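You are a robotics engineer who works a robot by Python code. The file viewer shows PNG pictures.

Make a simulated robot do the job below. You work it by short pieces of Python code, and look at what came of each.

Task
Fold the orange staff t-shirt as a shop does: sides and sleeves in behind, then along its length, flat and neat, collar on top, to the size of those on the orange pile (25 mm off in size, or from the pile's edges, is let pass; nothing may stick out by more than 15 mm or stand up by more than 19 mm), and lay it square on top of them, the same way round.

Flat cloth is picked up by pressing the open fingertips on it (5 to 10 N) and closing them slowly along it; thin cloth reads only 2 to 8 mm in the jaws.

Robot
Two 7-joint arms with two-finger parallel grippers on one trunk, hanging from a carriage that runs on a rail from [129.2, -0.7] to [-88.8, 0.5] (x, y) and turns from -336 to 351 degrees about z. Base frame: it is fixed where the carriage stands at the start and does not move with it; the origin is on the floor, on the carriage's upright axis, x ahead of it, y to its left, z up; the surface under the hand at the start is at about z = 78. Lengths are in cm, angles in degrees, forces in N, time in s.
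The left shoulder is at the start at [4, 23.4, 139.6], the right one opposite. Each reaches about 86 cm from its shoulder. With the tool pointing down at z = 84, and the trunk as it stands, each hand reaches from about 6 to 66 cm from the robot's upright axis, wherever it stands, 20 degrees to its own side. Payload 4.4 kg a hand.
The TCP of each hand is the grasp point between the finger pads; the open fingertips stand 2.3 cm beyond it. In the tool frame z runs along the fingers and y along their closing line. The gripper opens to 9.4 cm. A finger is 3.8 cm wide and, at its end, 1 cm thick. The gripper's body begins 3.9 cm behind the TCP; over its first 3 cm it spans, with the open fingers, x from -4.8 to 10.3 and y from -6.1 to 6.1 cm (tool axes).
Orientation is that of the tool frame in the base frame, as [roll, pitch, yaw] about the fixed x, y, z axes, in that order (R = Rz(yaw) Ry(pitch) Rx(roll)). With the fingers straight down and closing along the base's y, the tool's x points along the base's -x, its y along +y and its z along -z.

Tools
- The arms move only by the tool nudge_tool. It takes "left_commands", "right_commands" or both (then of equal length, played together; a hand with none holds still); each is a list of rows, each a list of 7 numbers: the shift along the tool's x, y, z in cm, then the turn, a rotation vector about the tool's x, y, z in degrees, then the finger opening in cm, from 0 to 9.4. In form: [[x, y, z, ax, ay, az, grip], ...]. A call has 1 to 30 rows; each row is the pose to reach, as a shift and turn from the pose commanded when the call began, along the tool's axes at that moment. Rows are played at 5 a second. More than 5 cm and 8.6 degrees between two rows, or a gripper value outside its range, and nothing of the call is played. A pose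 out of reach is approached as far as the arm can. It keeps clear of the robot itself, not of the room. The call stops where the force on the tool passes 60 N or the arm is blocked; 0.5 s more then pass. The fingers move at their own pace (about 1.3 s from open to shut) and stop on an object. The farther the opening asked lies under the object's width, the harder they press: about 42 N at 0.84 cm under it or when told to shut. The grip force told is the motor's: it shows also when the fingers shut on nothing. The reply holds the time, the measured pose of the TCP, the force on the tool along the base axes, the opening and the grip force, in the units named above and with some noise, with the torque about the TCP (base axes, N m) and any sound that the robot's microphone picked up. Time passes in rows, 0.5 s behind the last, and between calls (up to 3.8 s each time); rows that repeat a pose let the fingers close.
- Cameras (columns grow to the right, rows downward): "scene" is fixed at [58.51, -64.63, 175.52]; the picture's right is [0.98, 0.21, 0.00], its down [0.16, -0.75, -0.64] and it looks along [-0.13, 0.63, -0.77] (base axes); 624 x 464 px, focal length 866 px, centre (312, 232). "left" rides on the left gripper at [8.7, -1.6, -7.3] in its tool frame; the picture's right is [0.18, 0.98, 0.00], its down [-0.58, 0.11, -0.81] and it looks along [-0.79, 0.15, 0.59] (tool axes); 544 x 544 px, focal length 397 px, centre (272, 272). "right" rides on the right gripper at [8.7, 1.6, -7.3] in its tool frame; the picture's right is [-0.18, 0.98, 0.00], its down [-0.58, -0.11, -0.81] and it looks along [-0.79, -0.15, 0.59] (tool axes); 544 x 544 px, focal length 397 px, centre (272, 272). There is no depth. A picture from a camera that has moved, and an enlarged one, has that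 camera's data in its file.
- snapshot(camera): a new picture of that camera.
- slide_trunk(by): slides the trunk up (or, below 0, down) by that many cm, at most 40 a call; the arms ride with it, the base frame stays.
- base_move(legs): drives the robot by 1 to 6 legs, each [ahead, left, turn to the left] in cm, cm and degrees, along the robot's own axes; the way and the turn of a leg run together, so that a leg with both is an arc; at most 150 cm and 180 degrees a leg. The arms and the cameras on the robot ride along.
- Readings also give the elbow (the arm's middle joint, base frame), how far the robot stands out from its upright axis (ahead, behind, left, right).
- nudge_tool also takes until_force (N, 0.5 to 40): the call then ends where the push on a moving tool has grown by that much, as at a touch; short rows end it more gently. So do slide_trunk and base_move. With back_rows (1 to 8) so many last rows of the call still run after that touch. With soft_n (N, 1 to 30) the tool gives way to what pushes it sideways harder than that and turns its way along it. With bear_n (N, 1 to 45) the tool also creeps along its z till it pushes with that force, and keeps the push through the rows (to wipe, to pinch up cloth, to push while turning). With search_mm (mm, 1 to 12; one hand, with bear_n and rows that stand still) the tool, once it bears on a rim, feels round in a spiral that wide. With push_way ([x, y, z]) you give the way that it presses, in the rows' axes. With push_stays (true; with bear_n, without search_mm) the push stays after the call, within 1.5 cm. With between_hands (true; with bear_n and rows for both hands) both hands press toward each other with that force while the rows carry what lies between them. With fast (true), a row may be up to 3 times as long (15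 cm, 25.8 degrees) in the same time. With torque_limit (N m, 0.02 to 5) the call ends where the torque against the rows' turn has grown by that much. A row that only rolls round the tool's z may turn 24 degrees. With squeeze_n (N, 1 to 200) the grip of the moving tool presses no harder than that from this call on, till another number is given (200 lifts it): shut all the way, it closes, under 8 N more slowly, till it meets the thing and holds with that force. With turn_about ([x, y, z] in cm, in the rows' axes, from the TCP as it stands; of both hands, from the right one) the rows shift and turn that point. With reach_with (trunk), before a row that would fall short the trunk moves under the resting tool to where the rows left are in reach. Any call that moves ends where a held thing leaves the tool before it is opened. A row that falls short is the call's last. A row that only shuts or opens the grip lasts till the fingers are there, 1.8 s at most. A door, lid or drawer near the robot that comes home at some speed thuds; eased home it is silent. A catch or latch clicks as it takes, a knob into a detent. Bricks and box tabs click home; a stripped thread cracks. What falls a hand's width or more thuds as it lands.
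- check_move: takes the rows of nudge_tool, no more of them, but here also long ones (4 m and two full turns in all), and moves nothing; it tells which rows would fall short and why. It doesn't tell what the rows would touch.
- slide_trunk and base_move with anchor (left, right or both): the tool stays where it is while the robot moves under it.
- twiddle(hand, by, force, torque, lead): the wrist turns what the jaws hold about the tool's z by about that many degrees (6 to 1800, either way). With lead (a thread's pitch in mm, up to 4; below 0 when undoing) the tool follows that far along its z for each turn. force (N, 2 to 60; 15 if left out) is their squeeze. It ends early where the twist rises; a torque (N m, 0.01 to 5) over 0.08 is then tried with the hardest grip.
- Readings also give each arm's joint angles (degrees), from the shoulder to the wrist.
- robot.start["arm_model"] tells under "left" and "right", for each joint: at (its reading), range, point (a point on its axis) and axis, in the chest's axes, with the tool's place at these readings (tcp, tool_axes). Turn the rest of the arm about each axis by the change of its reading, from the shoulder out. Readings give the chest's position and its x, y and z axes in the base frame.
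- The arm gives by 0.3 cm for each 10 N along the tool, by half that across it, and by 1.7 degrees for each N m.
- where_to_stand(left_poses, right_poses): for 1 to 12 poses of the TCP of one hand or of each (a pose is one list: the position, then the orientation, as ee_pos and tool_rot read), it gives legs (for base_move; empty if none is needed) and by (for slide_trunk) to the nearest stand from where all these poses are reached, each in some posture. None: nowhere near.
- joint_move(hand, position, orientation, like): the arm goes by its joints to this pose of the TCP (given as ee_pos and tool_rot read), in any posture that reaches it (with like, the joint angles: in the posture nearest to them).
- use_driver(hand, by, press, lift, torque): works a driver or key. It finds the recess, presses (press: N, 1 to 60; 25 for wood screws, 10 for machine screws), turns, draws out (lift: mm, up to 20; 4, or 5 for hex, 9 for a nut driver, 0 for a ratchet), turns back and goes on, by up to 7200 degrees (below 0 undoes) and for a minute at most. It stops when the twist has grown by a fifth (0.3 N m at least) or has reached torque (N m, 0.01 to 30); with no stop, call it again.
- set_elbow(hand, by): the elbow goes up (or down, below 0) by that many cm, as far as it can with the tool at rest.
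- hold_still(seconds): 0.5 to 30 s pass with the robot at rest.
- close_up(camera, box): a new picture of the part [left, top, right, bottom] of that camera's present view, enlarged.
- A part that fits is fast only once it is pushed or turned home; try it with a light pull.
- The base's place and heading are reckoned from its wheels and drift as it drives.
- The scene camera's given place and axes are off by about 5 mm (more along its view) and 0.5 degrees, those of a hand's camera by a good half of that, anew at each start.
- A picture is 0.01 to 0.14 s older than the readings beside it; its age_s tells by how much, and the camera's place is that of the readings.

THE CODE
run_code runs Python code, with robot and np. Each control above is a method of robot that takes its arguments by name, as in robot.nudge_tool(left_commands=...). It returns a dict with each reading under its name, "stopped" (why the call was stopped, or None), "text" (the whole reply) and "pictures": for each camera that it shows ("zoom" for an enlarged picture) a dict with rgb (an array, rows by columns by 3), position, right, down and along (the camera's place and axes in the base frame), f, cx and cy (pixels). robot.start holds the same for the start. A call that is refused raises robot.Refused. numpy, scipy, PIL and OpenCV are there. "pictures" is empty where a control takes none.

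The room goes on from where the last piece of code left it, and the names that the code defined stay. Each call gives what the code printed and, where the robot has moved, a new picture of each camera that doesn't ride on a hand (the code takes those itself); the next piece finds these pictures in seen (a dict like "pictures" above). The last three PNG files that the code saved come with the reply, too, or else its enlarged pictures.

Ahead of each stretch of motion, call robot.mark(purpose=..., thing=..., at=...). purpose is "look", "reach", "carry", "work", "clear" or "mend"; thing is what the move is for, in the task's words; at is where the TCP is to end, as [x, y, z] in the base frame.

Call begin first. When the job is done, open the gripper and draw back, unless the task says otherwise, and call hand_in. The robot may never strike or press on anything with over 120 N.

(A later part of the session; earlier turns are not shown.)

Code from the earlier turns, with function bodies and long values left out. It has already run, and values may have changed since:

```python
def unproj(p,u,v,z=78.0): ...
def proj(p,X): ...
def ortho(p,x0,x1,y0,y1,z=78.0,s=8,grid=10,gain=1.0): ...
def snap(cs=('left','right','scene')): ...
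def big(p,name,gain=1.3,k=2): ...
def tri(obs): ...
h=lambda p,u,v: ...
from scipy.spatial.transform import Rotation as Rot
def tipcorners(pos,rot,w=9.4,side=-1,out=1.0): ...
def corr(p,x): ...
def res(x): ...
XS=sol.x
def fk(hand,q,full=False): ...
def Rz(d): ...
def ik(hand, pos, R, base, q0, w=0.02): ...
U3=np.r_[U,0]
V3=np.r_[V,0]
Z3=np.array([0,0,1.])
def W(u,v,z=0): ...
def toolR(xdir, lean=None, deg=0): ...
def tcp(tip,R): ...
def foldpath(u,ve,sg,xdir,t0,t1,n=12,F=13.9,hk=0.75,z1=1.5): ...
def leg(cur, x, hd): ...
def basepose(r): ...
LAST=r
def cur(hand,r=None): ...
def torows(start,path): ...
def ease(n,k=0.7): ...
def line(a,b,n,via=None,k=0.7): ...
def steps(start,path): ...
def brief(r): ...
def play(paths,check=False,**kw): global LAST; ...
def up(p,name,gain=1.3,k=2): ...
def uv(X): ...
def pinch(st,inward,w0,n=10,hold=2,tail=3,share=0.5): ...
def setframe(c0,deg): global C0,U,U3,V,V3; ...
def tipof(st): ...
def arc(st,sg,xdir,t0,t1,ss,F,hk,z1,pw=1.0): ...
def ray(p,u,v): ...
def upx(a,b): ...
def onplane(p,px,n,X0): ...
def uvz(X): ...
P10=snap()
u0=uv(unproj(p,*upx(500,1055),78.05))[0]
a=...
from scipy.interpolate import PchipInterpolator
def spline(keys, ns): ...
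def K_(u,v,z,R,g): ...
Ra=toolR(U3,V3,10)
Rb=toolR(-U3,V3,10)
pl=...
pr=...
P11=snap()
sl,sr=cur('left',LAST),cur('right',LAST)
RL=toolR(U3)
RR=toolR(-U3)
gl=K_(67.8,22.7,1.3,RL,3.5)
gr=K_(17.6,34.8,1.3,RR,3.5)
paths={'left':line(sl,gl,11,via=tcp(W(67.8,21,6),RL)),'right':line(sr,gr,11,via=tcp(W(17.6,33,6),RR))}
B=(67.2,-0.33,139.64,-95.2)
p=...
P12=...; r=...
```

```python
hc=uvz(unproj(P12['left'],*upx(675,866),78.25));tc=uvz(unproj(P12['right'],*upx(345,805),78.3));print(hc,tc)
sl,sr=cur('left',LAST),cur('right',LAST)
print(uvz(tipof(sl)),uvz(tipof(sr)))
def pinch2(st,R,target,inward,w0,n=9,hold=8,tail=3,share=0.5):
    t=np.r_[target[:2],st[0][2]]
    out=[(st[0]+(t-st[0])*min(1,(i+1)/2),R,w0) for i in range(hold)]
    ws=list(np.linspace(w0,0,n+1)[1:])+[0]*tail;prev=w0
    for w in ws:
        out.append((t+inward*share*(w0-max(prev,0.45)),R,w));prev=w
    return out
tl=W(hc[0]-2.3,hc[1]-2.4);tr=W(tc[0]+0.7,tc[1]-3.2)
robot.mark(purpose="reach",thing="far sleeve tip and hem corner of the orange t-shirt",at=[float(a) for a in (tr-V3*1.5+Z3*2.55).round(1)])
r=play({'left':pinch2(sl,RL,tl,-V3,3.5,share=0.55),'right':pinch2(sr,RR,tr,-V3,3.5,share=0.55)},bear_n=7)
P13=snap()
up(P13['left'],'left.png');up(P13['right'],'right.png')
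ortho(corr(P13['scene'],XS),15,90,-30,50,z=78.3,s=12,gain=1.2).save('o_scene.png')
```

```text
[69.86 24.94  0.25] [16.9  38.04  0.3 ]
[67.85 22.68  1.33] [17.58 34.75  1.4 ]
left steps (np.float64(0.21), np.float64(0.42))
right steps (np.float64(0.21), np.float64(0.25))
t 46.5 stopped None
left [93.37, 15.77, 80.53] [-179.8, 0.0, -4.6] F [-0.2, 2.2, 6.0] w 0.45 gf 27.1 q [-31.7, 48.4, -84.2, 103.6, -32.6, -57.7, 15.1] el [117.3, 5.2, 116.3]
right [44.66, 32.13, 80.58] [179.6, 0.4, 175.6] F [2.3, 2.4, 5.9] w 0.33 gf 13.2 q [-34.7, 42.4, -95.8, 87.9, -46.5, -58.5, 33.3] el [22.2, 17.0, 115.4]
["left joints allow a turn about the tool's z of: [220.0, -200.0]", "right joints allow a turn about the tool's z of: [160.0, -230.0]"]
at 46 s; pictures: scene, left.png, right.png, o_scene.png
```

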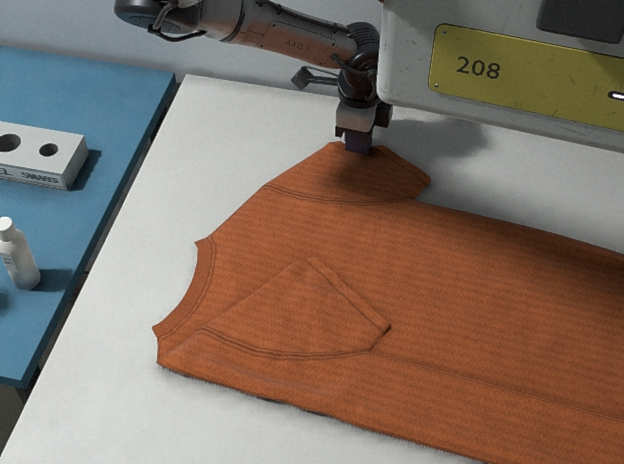

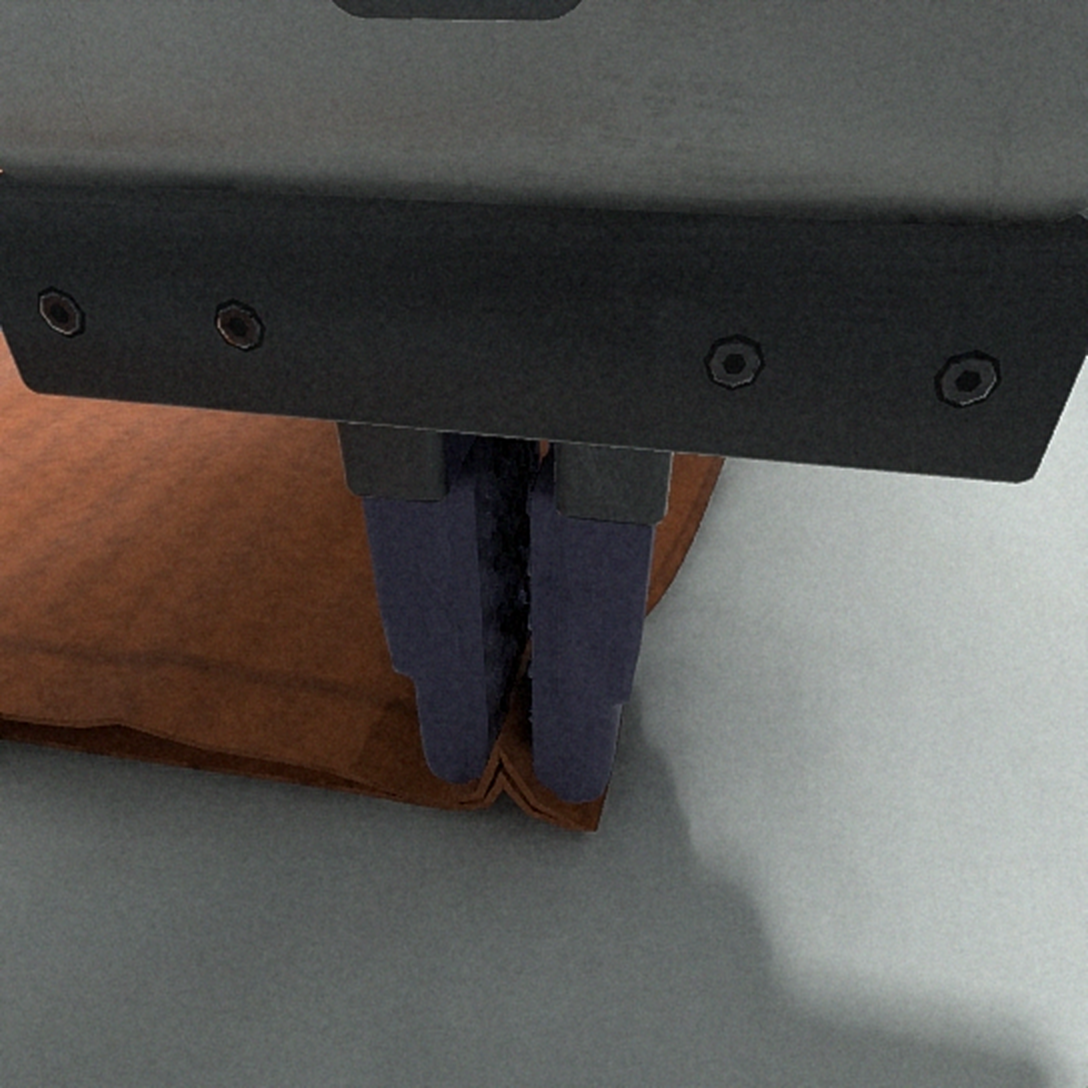

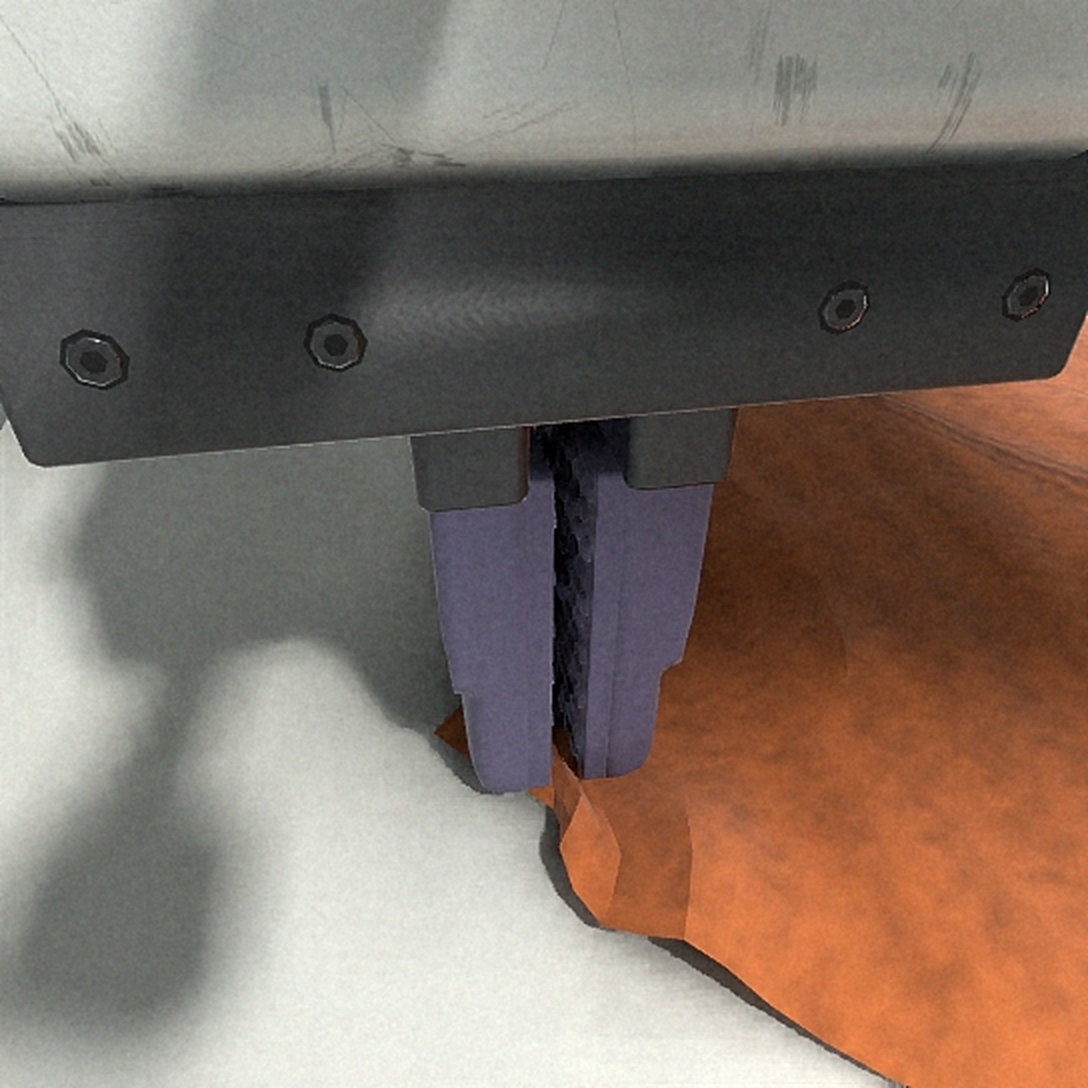

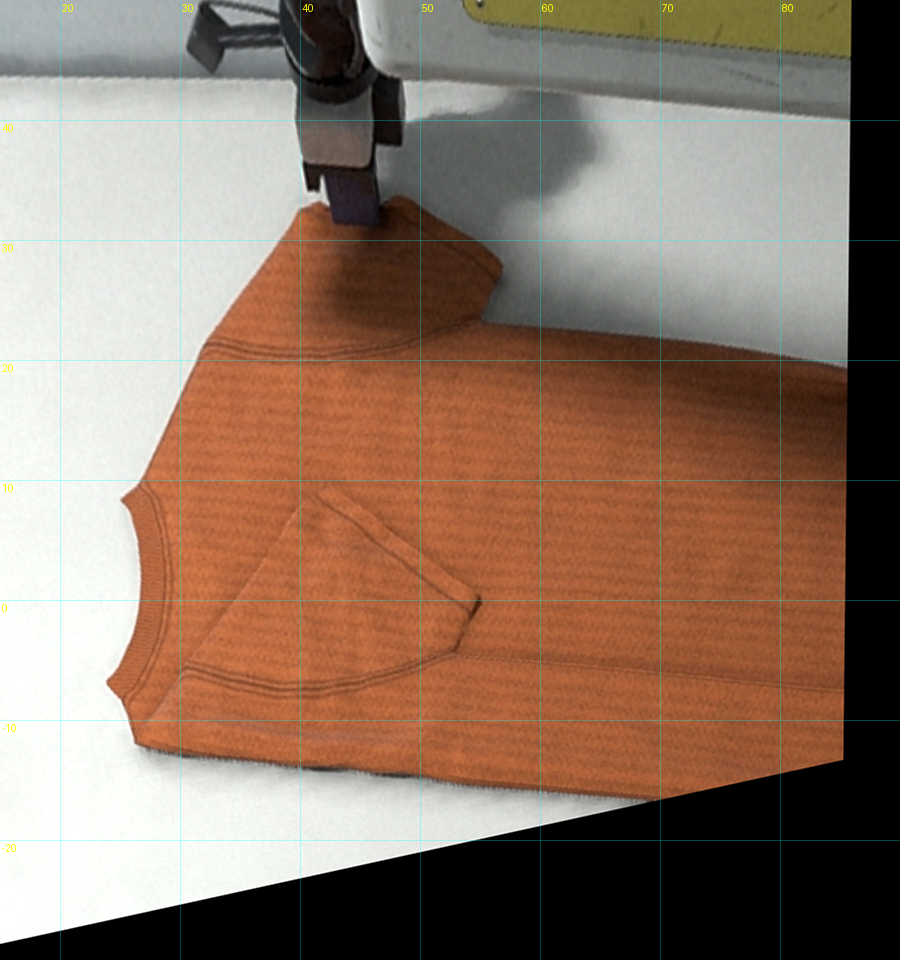

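```python
setframe((24.4,0.7),-5.1)
sl,sr=cur('left',LAST),cur('right',LAST)
print(uvz(tipof(sl)),uvz(tipof(sr)))
ss=ease(24,0.6)*0.86
A1=(sl,sr)
paths={'left':[(sl[0],sl[1],0)]+arc(sl,1,U3,0,42,ss,14.45,0.72,1.9,1.6),'right':[(sr[0],sr[1],0)]+arc(sr,1,-U3,0,45,ss,14.45,0.68,2.2,1.4)}
r=play(paths,check=True)
if 'every row' in r['text']:
    robot.mark(purpose="work",thing="fold the far side and sleeve of the orange t-shirt in",at=[float(a) for a in paths['right'][-1][0].round(1)])
    r=play(paths)
    P14=snap()
    up(P14['left'],'left.png');up(P14['right'],'right.png')
    ortho(corr(P14['scene'],XS),15,90,-30,50,z=78.8,s=12,gain=1.2).save('o_scene.png')
```

```text
[67.36 21.15  0.23] [17.4  33.12  0.28]
left steps (np.float64(1.09), np.float64(2.19))
right steps (np.float64(2.89), np.float64(2.29))
every row is in reach
left steps (np.float64(1.09), np.float64(2.19))
right steps (np.float64(2.89), np.float64(2.29))
t 51.9 stopped None
left [92.2, 1.57, 83.38] [-147.1, 0.0, -5.1] F [1.6, -1.8, 1.5] w 0.45 gf 27.1 q [-7.1, 53.6, -80.0, 115.8, 36.2, -70.0, -21.1] el [118.6, -6.5, 115.1]
right [41.34, -4.88, 87.0] [143.8, -0.2, 174.9] F [-0.5, 1.8, -0.4] w 0.3 gf 12.1 q [8.6, 55.4, -78.9, 118.2, 54.9, -78.9, -26.1] el [14.2, -3.7, 116.2]
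["left joints allow a turn about the tool's z of: [190.0, -270.0]", "right joints allow a turn about the tool's z of: [240.0, -170.0]"]
at 52 s; pictures: scene, left.png, right.png, o_scene.png
```

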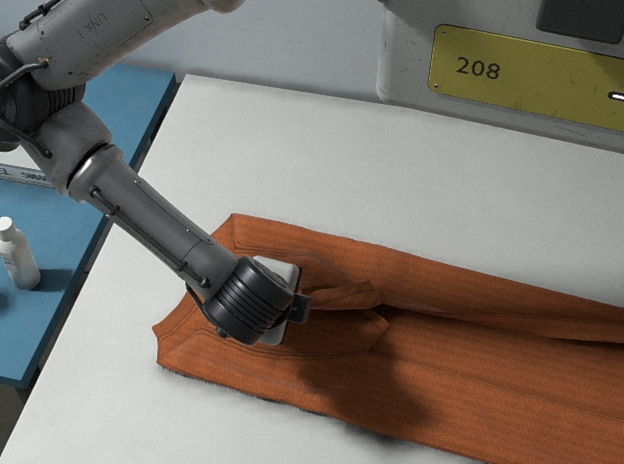

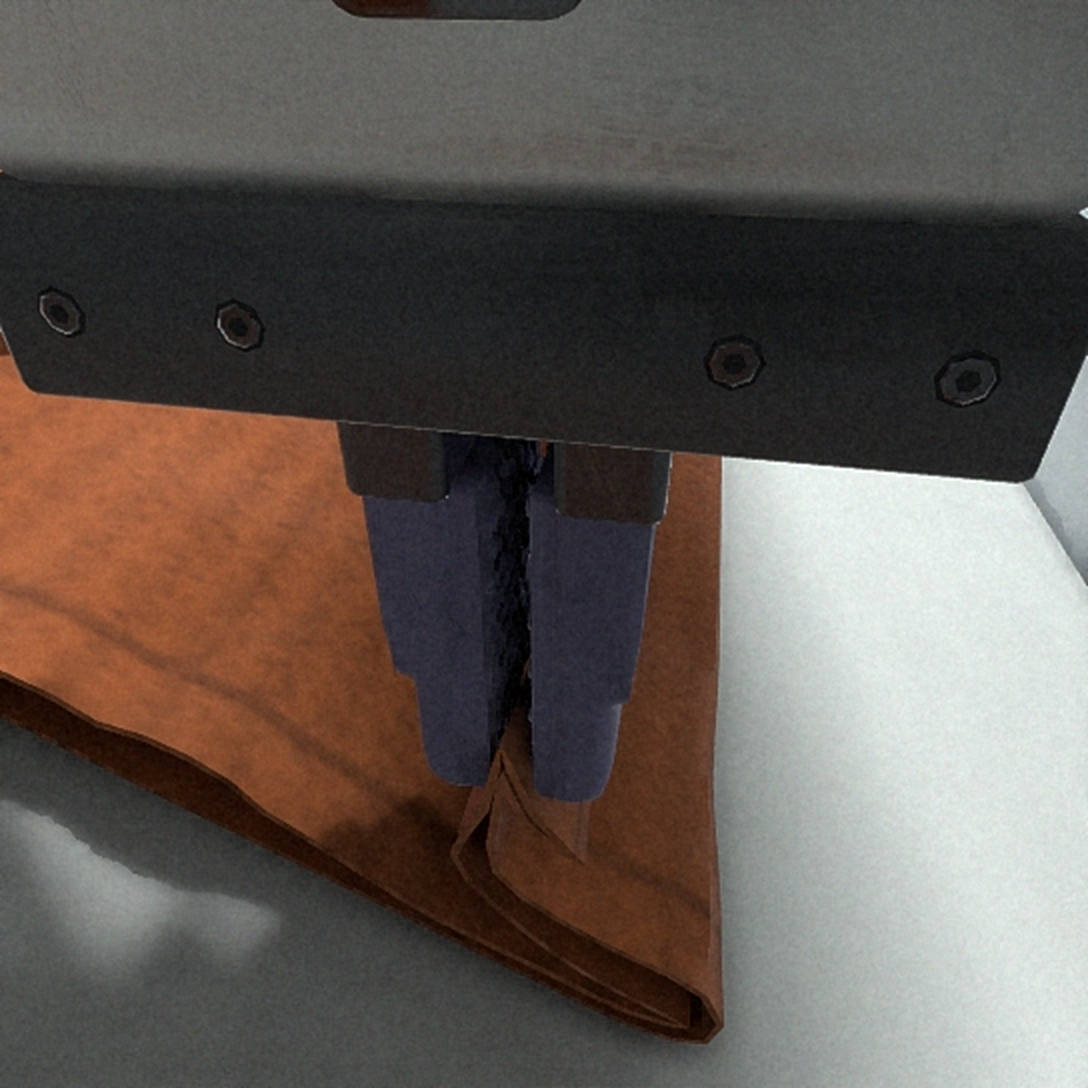

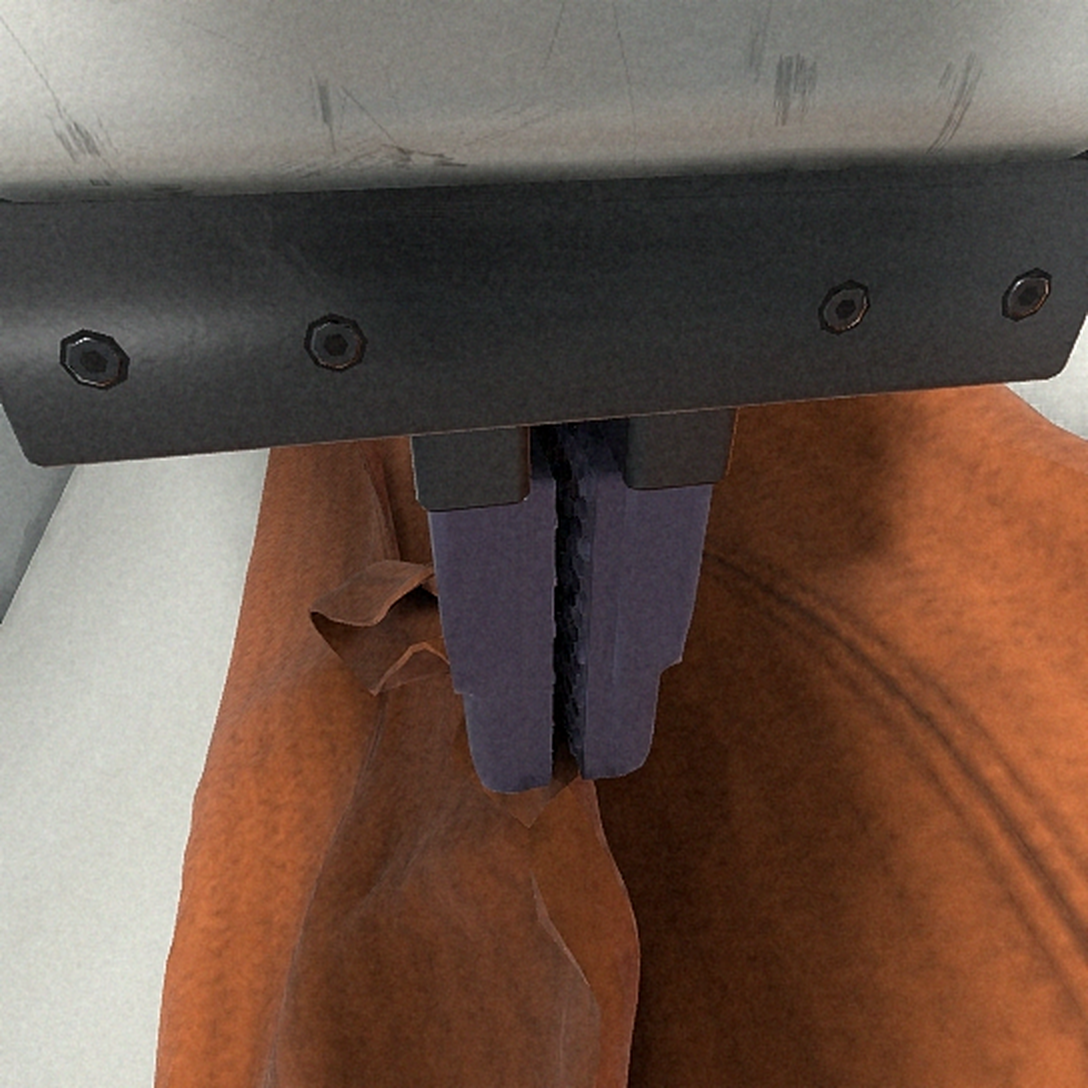

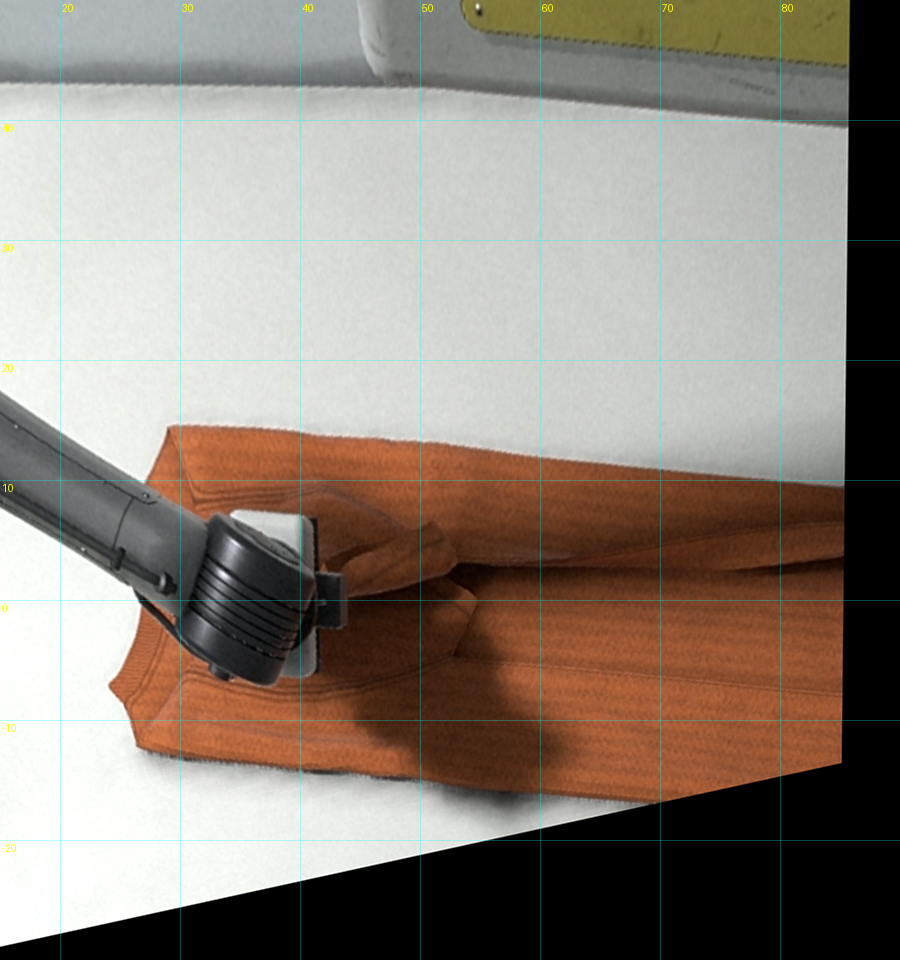

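```python
p=P14['left']
b=uvz(unproj(p,*upx(680,1038),78.05));print(b,uvz(onplane(p,upx(722,1025),U3,W(b[0],0))),[uvz(unproj(p,*upx(*a),78.7)) for a in[(720,470),(716,700)]])
sl,sr=cur('left',LAST),cur('right',LAST)
uL,uR=67.36,17.4
TL=lambda d:toolR(U3,-V3,d);TR=lambda d:toolR(-U3,-V3,d)
pl=spline([(sl[0],sl[1],0),K_(uL,7.8,1.9,TL(40),0),K_(uL+0.1,7.5,2.7,TL(33),2.6),K_(uL+0.6,7.9,2.35,TL(10),5.0)],[7,4,5])
pr=spline([(sr[0],sr[1],0),K_(uR,-4.6,2.3,TR(43),0),K_(uR+0.1,-5.0,3.1,TR(35),2.6),K_(uR+0.4,-4.0,2.75,TR(10),5.6)],[7,4,5])
fix=lambda pa:[(p,R,0.0 if g<0.6 else max(g,1.3)) for p,R,g in pa]
robot.mark(purpose="work",thing="lay the far side and sleeve down",at=[float(a) for a in pr[-1][0].round(1)])
r=play({'left':fix(pl),'right':fix(pr)})
P15=snap()
up(P15['left'],'left.png');up(P15['right'],'right.png')
ortho(corr(P15['scene'],XS),15,90,-30,50,z=78.8,s=12,gain=1.2).save('o_scene.png')
```

```text
[6.967e+01 1.371e+01 5.000e-02] [69.67 13.81  1.06] [array([50.31, 13.92,  0.7 ]), array([61.82, 13.88,  0.7 ])]
left steps (np.float64(0.4), np.float64(6.21))
right steps (np.float64(1.15), np.float64(6.73))
t 56.2 stopped None
left [92.71, 2.19, 82.7] [-169.9, -0.3, -5.2] F [0.1, -1.9, 0.5] w 4.86 gf 0.1 q [-16.7, 55.1, -79.5, 118.3, 2.3, -63.2, -7.0] el [119.6, -2.8, 116.6]
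right [41.69, -5.31, 83.08] [170.0, 0.2, 175.0] F [-1.3, 0.2, 0.8] w 5.69 gf 0.1 q [0.1, 55.4, -79.6, 119.1, 20.3, -66.4, -14.7] el [14.5, -0.2, 115.9]
["left joints allow a turn about the tool's z of: [210.0, -270.0]", "right joints allow a turn about the tool's z of: [270.0, -200.0]"]
at 56 s; pictures: scene, left.png, right.png, o_scene.png
```

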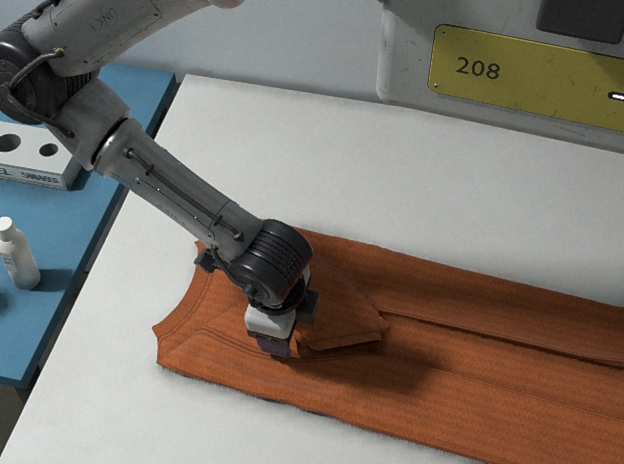

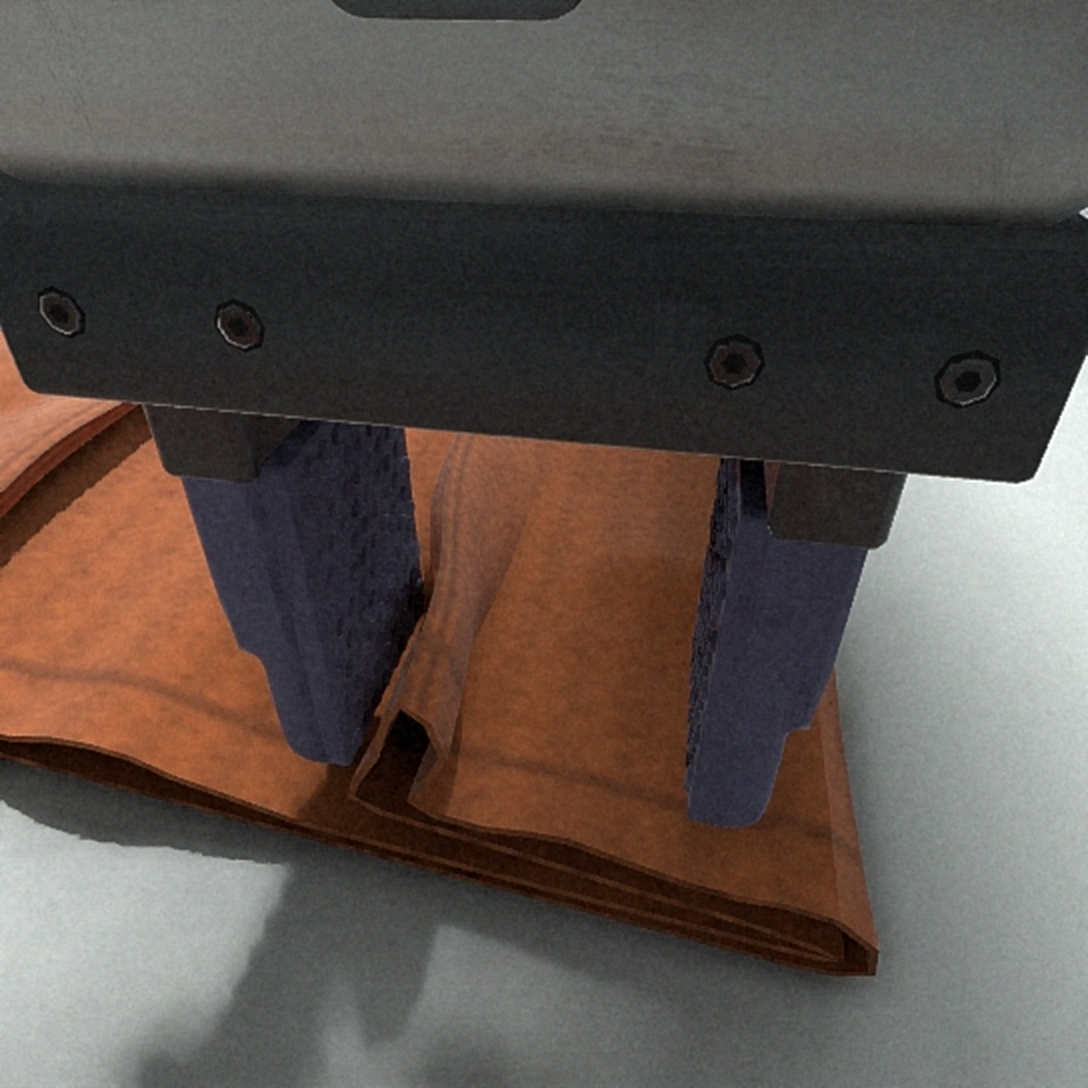

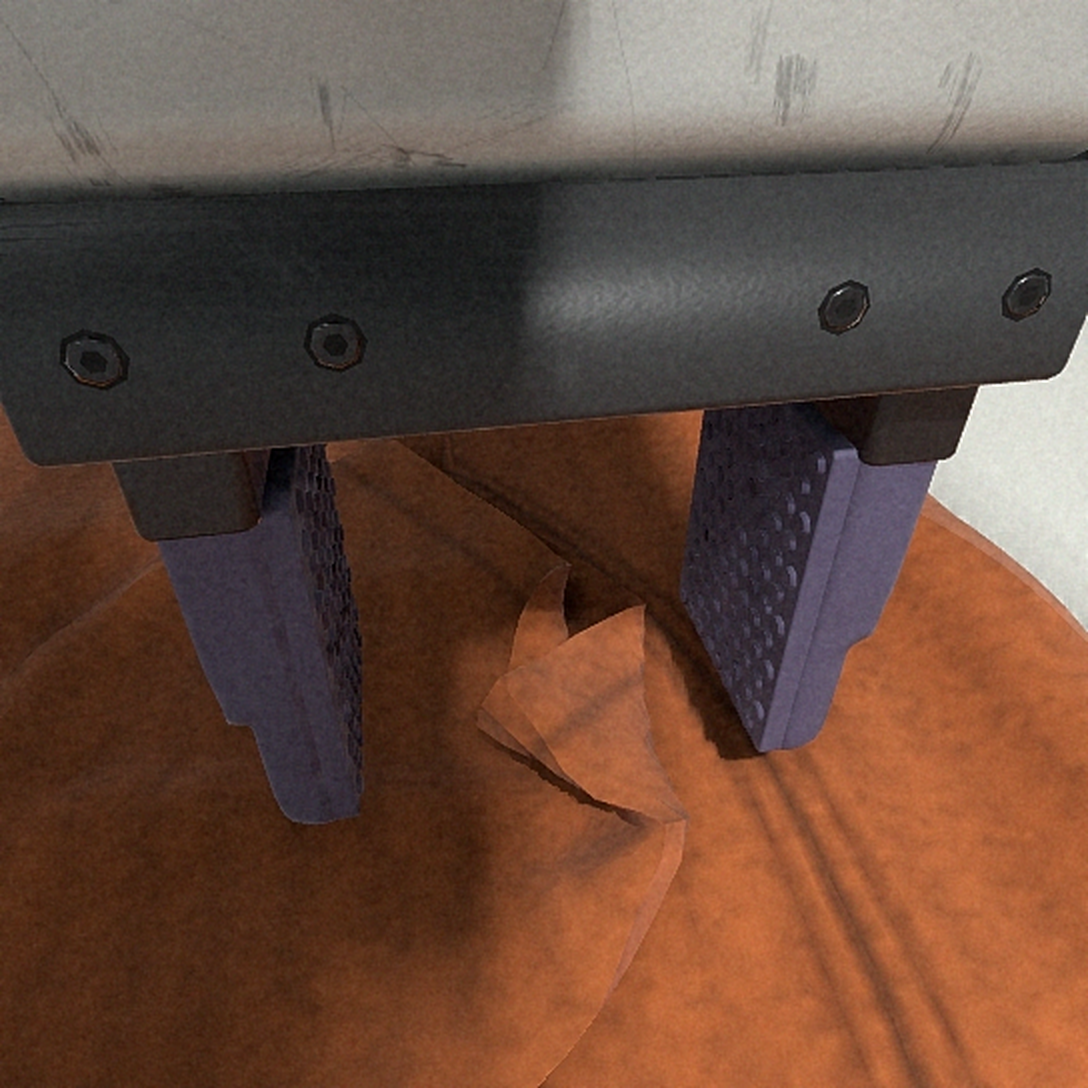

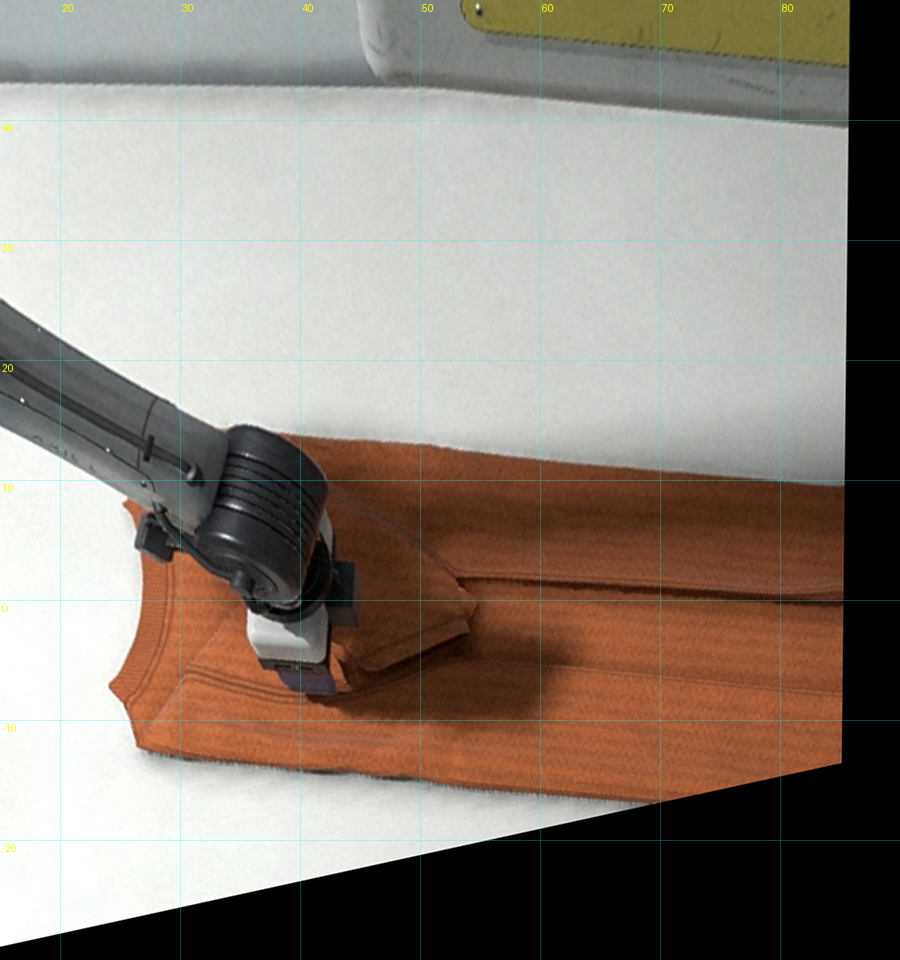

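```python
sl,sr=cur('left',LAST),cur('right',LAST)
pl=spline([sl,K_(68.3,5.2,1.55,TL(2),4.0),K_(68.3,1.6,1.25,TL(0),1.6),K_(67.5,-2.5,6.5,TL(0),2.4)],[5,6,6])
pr=spline([sr,K_(18.6,-6.6,2.05,TR(2),4.2),K_(18.4,-10.3,1.8,TR(0),1.6),K_(21,-12.5,7.5,TR(0),2.4)],[5,6,6])
robot.mark(purpose="work",thing="smooth the far hem corner and cuff of the orange t-shirt",at=[float(a) for a in pr[-1][0].round(1)])
r=play({'left':pl,'right':pr})
P16=snap()
up(P16['left'],'left.png');up(P16['right'],'right.png')
ortho(corr(P16['scene'],XS),15,90,-30,50,z=78.8,s=12,gain=1.2).save('o_scene.png')
q=corr(P16['scene'],XS)
for ah in(7,9,11): print(ah,[onplane(q,a,np.array([-0.09,-0.9959,0]),np.array([67.2,-0.33,0])+ah*np.array([-0.09,-0.9959,0])).round(1) for a in[(380,98),(620,130)]])
```

```text
left steps (np.float64(1.56), np.float64(2.26))
right steps (np.float64(1.58), np.float64(2.23))
t 60.2 stopped None
left [91.48, -7.86, 86.74] [179.9, 0.3, -4.8] F [0.7, 0.1, -0.2] w 2.46 gf 0.1 q [-10.0, 58.5, -75.7, 127.6, 2.3, -68.3, -7.9] el [120.7, -6.1, 117.7]
right [44.24, -13.61, 87.72] [180.0, -0.3, 174.9] F [0.7, 0.5, -0.1] w 2.35 gf 0.1 q [5.5, 52.7, -75.5, 126.2, 17.4, -76.2, -13.6] el [15.4, -2.9, 114.7]
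["left joints allow a turn about the tool's z of: [210.0, -270.0]", "right joints allow a turn about the tool's z of: [270.0, -200.0]"]
7 [array([ 51.8,  -6. , 123.3]), array([ 72.3,  -7.8, 125.3])]
9 [array([ 52. ,  -8. , 125.1]), array([ 71.8,  -9.8, 127. ])]
11 [array([ 52.3, -10. , 126.9]), array([ 71.3, -11.7, 128.8])]
at 60 s; pictures: scene, left.png, right.png, o_scene.png
```

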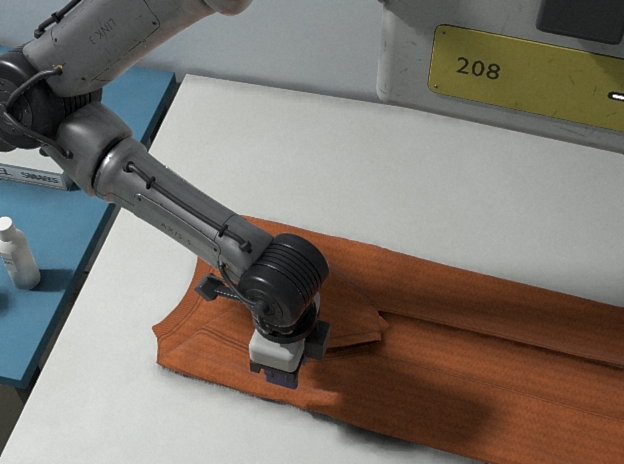

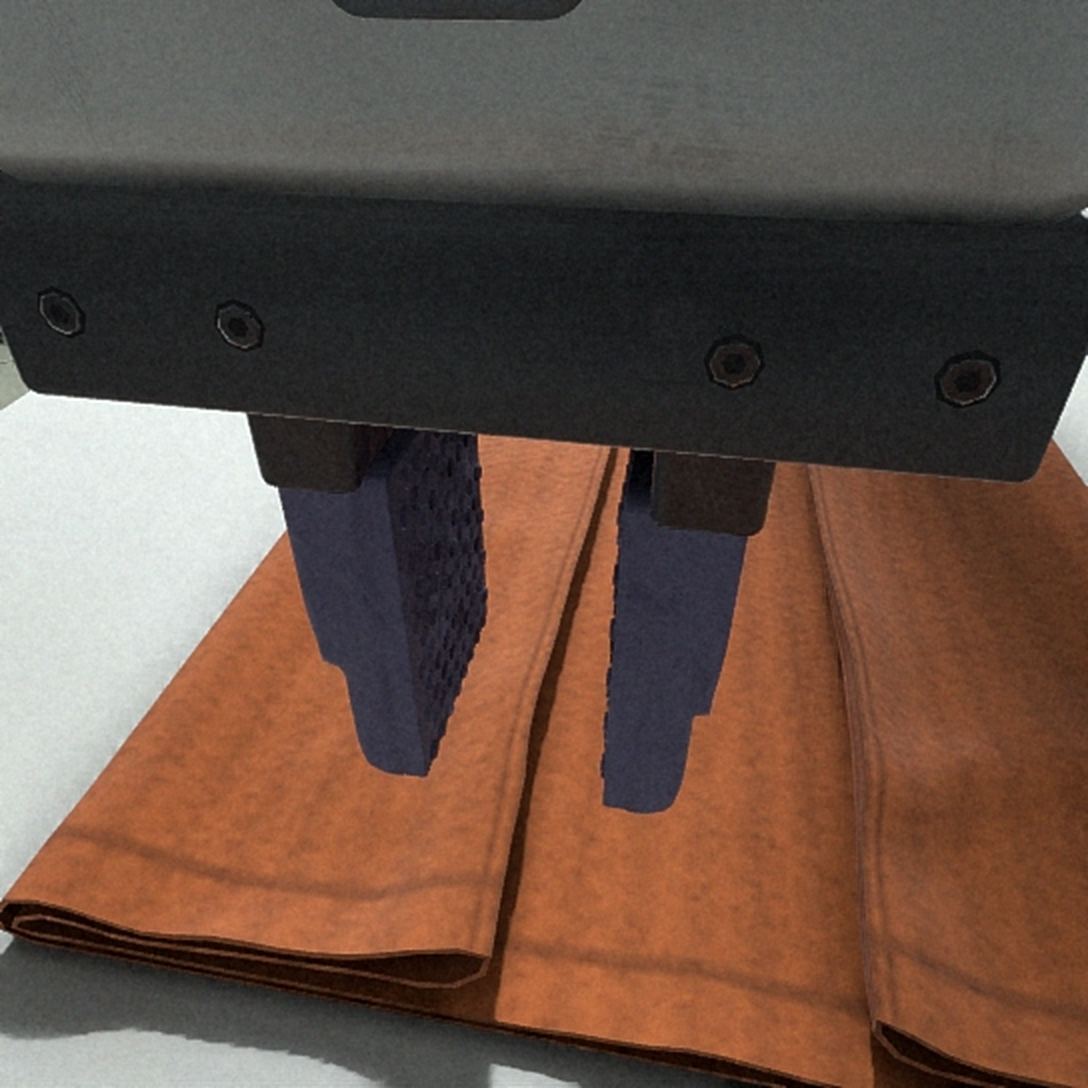

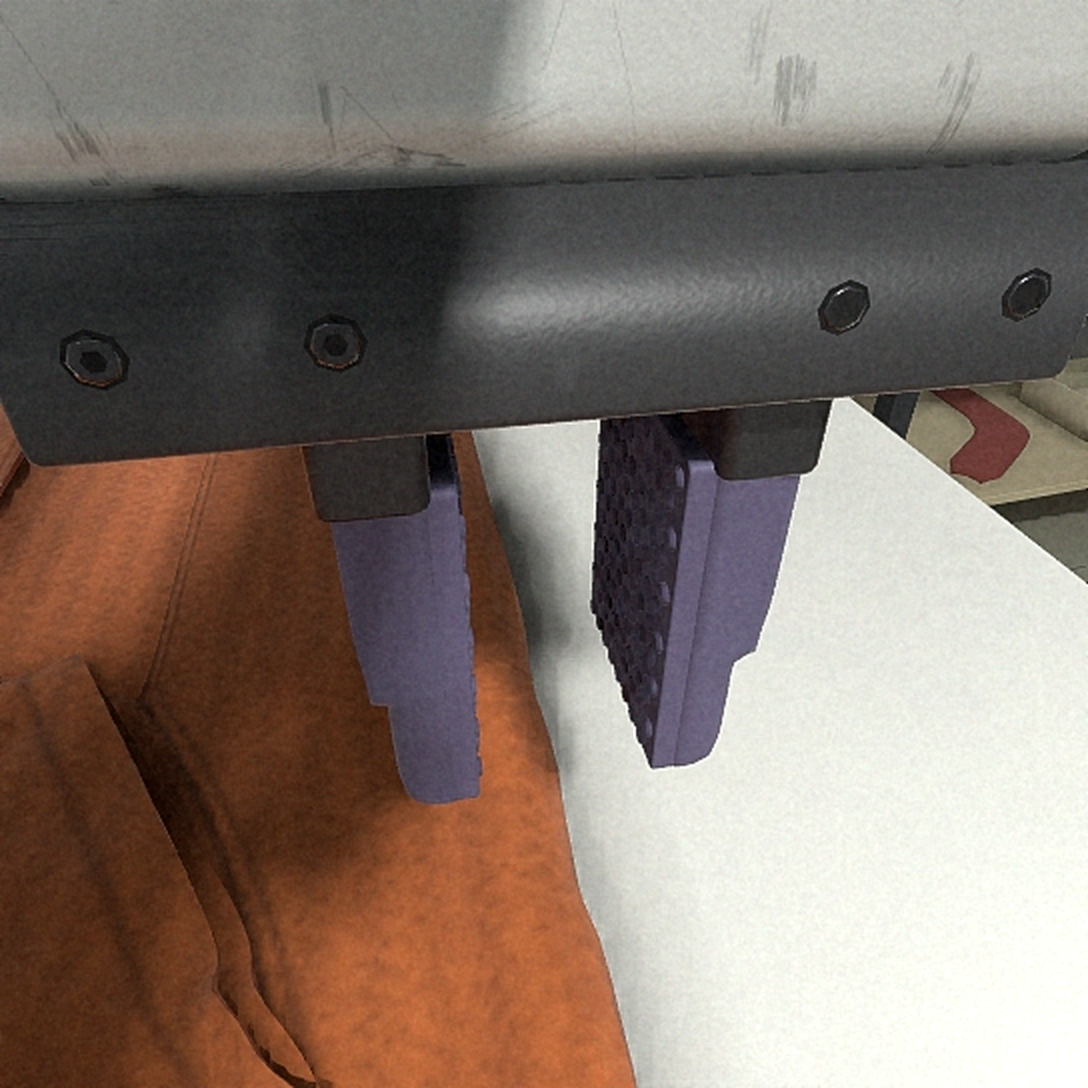

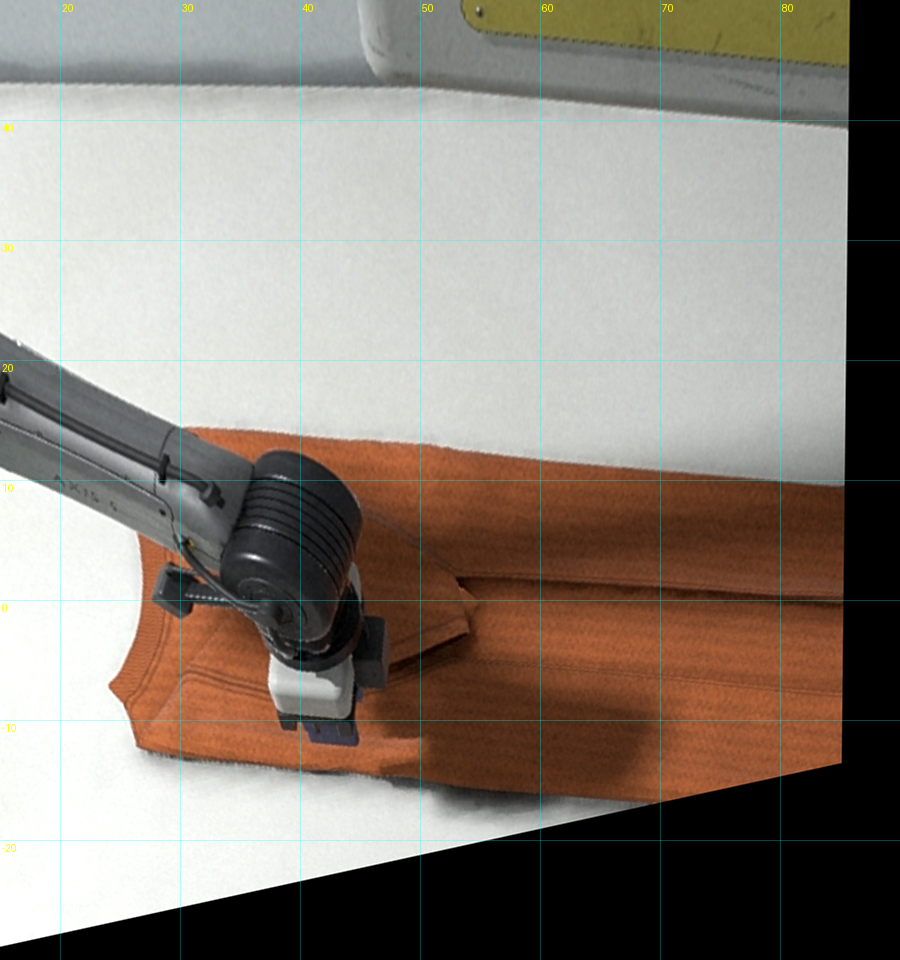

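```python
def segd(a,b,c,d):
    t=np.linspace(0,1,12)[:,None];A=a+(b-a)*t;Bb=c+(d-c)*t
    return np.min(np.linalg.norm(A[:,None]-Bb[None],axis=2))
def arms(q,base):
    B=Rz(base[3]);o=np.array(base[:3]);out={}
    for hd in q:
        T,Rt,pts=fk(hd,q[hd],True);out[hd]=[B@x+o for x in(pts[1],pts[3],pts[5],T)]
    return out
def trunkgap(hd,q):
    T,Rt,pts=fk(hd,q,True);t=np.linspace(0,1,12)[:,None]
    X=np.vstack([pts[3]+(pts[5]-pts[3])*t,pts[5]+(T-pts[5])*t])
    d=np.maximum(np.abs(X-np.array([0,0,20]))-np.array([10,16,37]),0)
    return np.linalg.norm(d,axis=1).min()
def sim(seq,q0,verbose=False):
    # seq: list of (base,{hand:(pos,R)})
    q={k:np.array(v,float) for k,v in q0.items()};worst=dict(err=0,ely=-99,arm=99,trunk=99,j6=0,j4=0,j4min=200)
    for base,g in seq:
        es=[]
        for hd in g:
            q[hd],e,el=ik(hd,g[hd][0],g[hd][1],base,q[hd]);es.append(round(e,1))
        a=arms(q,base);L,Rr=a['left'],a['right']
        da=min(segd(L[i],L[i+1],Rr[j],Rr[j+1]) for i in(1,2) for j in(1,2))
        tg=min(trunkgap(hd,q[hd]) for hd in q);ely=max(L[1][1],Rr[1][1])
        worst=dict(err=max(worst['err'],*es),ely=max(worst['ely'],ely),arm=min(worst['arm'],da),trunk=min(worst['trunk'],tg),j6=max(worst['j6'],*[abs(q[k][5]) for k in q]),j4=max(worst['j4'],*[q[k][3] for k in q]),j4min=min(worst['j4min'],*[q[k][3] for k in q]))
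        if verbose: print(np.round(base,0),g['left'][0].round(0),es,q['left'].round(0),q['right'].round(0),'ely',round(ely),'arm',round(da),'trunk',round(tg))
    return {k:round(float(v),1) for k,v in worst.items()},q
VC=0.3;HV=9.0
def pair(u,z,tilt,lean=-1,hv=None):
    hv=hv or HV;g={}
    for hd,sg in(('left',-1),('right',1)):
        R=toolR(sg*V3,lean*U3,tilt);g[hd]=(tcp(W(u,VC+sg*hv,z),R),R)
    return g
qnow={hd:LAST[hd+'_joint angles'] for hd in('left','right')}
def hemseq(hd_,zb,x0,dx):
    b0=(x0,-0.6,zb,hd_);b1=(x0-dx,-0.6,zb,hd_)
    s=[(b0,pair(67,10,0)),(b0,pair(66,0.5,0)),(b0,pair(56,12,0)),(b0,pair(36+dx/2,27,5))]
    s+=[(b1,pair(36-dx/2,27,5)),(b1,pair(16,12,25)),(b1,pair(7.5,3,42)),(b1,pair(0,3,0))]
    return s
import time;t0=time.time()
for hd_ in(-135,-150,-165):
  for zb in(140,148):
    for x0,dx in((108,20),(114,20),(114,30),(122,30),(129,30)):
        print(hd_,zb,x0,dx,sim(hemseq(hd_,zb,x0,dx),qnow)[0])
print(time.time()-t0)
```

```text
-135 140 108 20 {'err': 24.6, 'ely': 36.4, 'arm': 17.3, 'trunk': 16.2, 'j6': 112.8, 'j4': 143.0, 'j4min': 40.1}
-135 140 114 20 {'err': 29.2, 'ely': 37.6, 'arm': 18.0, 'trunk': 16.9, 'j6': 103.1, 'j4': 139.3, 'j4min': 10.6}
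-135 140 114 30 {'err': 21.5, 'ely': 37.0, 'arm': 17.5, 'trunk': 16.9, 'j6': 111.7, 'j4': 143.0, 'j4min': 40.3}
-135 140 122 30 {'err': 27.6, 'ely': 37.7, 'arm': 18.0, 'trunk': 18.8, 'j6': 91.5, 'j4': 134.8, 'j4min': 30.8}
-135 140 129 30 {'err': 33.1, 'ely': 37.3, 'arm': 18.0, 'trunk': 17.2, 'j6': 91.0, 'j4': 123.4, 'j4min': 10.3}
-135 148 108 20 {'err': 27.4, 'ely': 37.1, 'arm': 18.0, 'trunk': 18.3, 'j6': 102.6, 'j4': 137.4, 'j4min': 10.3}
-135 148 114 20 {'err': 31.9, 'ely': 36.9, 'arm': 18.0, 'trunk': 18.8, 'j6': 87.2, 'j4': 130.0, 'j4min': 10.3}
-135 148 114 30 {'err': 24.4, 'ely': 37.2, 'arm': 18.0, 'trunk': 17.9, 'j6': 101.6, 'j4': 136.4, 'j4min': 29.7}
-135 148 122 30 {'err': 30.4, 'ely': 36.8, 'arm': 18.0, 'trunk': 16.8, 'j6': 84.5, 'j4': 126.0, 'j4min': 10.3}
-135 148 129 30 {'err': 35.8, 'ely': 36.0, 'arm': 18.0, 'trunk': 16.5, 'j6': 81.8, 'j4': 115.0, 'j4min': 10.3}
-150 140 108 20 {'err': 18.7, 'ely': 40.3, 'arm': 18.0, 'trunk': 16.3, 'j6': 114.0, 'j4': 139.8, 'j4min': 24.1}
-150 140 114 20 {'err': 23.2, 'ely': 40.0, 'arm': 18.0, 'trunk': 17.2, 'j6': 109.5, 'j4': 130.8, 'j4min': 10.3}
-150 140 114 30 {'err': 15.7, 'ely': 40.9, 'arm': 18.0, 'trunk': 17.2, 'j6': 113.6, 'j4': 138.7, 'j4min': 24.4}
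-150 140 122 30 {'err': 21.7, 'ely': 40.1, 'arm': 18.0, 'trunk': 20.8, 'j6': 106.6, 'j4': 126.2, 'j4min': 10.3}
-150 140 129 30 {'err': 27.0, 'ely': 38.4, 'arm': 18.0, 'trunk': 20.2, 'j6': 97.3, 'j4': 116.7, 'j4min': 10.3}
-150 148 108 20 {'err': 22.1, 'ely': 40.3, 'arm': 18.0, 'trunk': 19.5, 'j6': 104.4, 'j4': 130.5, 'j4min': 10.3}
-150 148 114 20 {'err': 26.5, 'ely': 39.6, 'arm': 18.0, 'trunk': 20.1, 'j6': 99.5, 'j4': 122.3, 'j4min': 10.3}
-150 148 114 30 {'err': 19.3, 'ely': 40.6, 'arm': 18.0, 'trunk': 19.1, 'j6': 103.5, 'j4': 129.5, 'j4min': 10.3}
-150 148 122 30 {'err': 25.0, 'ely': 39.4, 'arm': 18.0, 'trunk': 19.7, 'j6': 96.7, 'j4': 117.9, 'j4min': 10.3}
-150 148 129 30 {'err': 30.1, 'ely': 37.5, 'arm': 18.0, 'trunk': 17.1, 'j6': 86.6, 'j4': 106.0, 'j4min': 10.3}
-165 140 108 20 {'err': 13.9, 'ely': 38.1, 'arm': 18.0, 'trunk': 16.7, 'j6': 114.0, 'j4': 129.9, 'j4min': 10.3}
-165 140 114 20 {'err': 18.3, 'ely': 37.6, 'arm': 18.0, 'trunk': 18.0, 'j6': 111.0, 'j4': 122.3, 'j4min': 10.3}
-165 140 114 30 {'err': 11.0, 'ely': 38.8, 'arm': 18.0, 'trunk': 18.0, 'j6': 114.0, 'j4': 128.7, 'j4min': 10.3}
-165 140 122 30 {'err': 16.8, 'ely': 37.7, 'arm': 18.0, 'trunk': 21.4, 'j6': 108.7, 'j4': 116.0, 'j4min': 10.3}
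-165 140 129 30 {'err': 22.0, 'ely': 35.6, 'arm': 18.0, 'trunk': 23.2, 'j6': 104.0, 'j4': 108.1, 'j4min': 10.3}
-165 148 108 20 {'err': 17.8, 'ely': 39.0, 'arm': 18.0, 'trunk': 21.2, 'j6': 104.6, 'j4': 121.4, 'j4min': 10.3}
-165 148 114 20 {'err': 22.0, 'ely': 37.8, 'arm': 18.0, 'trunk': 21.8, 'j6': 101.0, 'j4': 112.2, 'j4min': 10.3}
-165 148 114 30 {'err': 15.1, 'ely': 39.4, 'arm': 18.0, 'trunk': 20.7, 'j6': 103.7, 'j4': 120.3, 'j4min': 10.3}
-165 148 122 30 {'err': 20.6, 'ely': 37.5, 'arm': 18.0, 'trunk': 21.6, 'j6': 99.0, 'j4': 107.4, 'j4min': 10.3}
-165 148 129 30 {'err': 25.6, 'ely': 35.0, 'arm': 18.0, 'trunk': 21.0, 'j6': 94.3, 'j4': 94.1, 'j4min': 10.3}
20.413022756576538
at 60 s; pictures: none, as the robot has not moved
```

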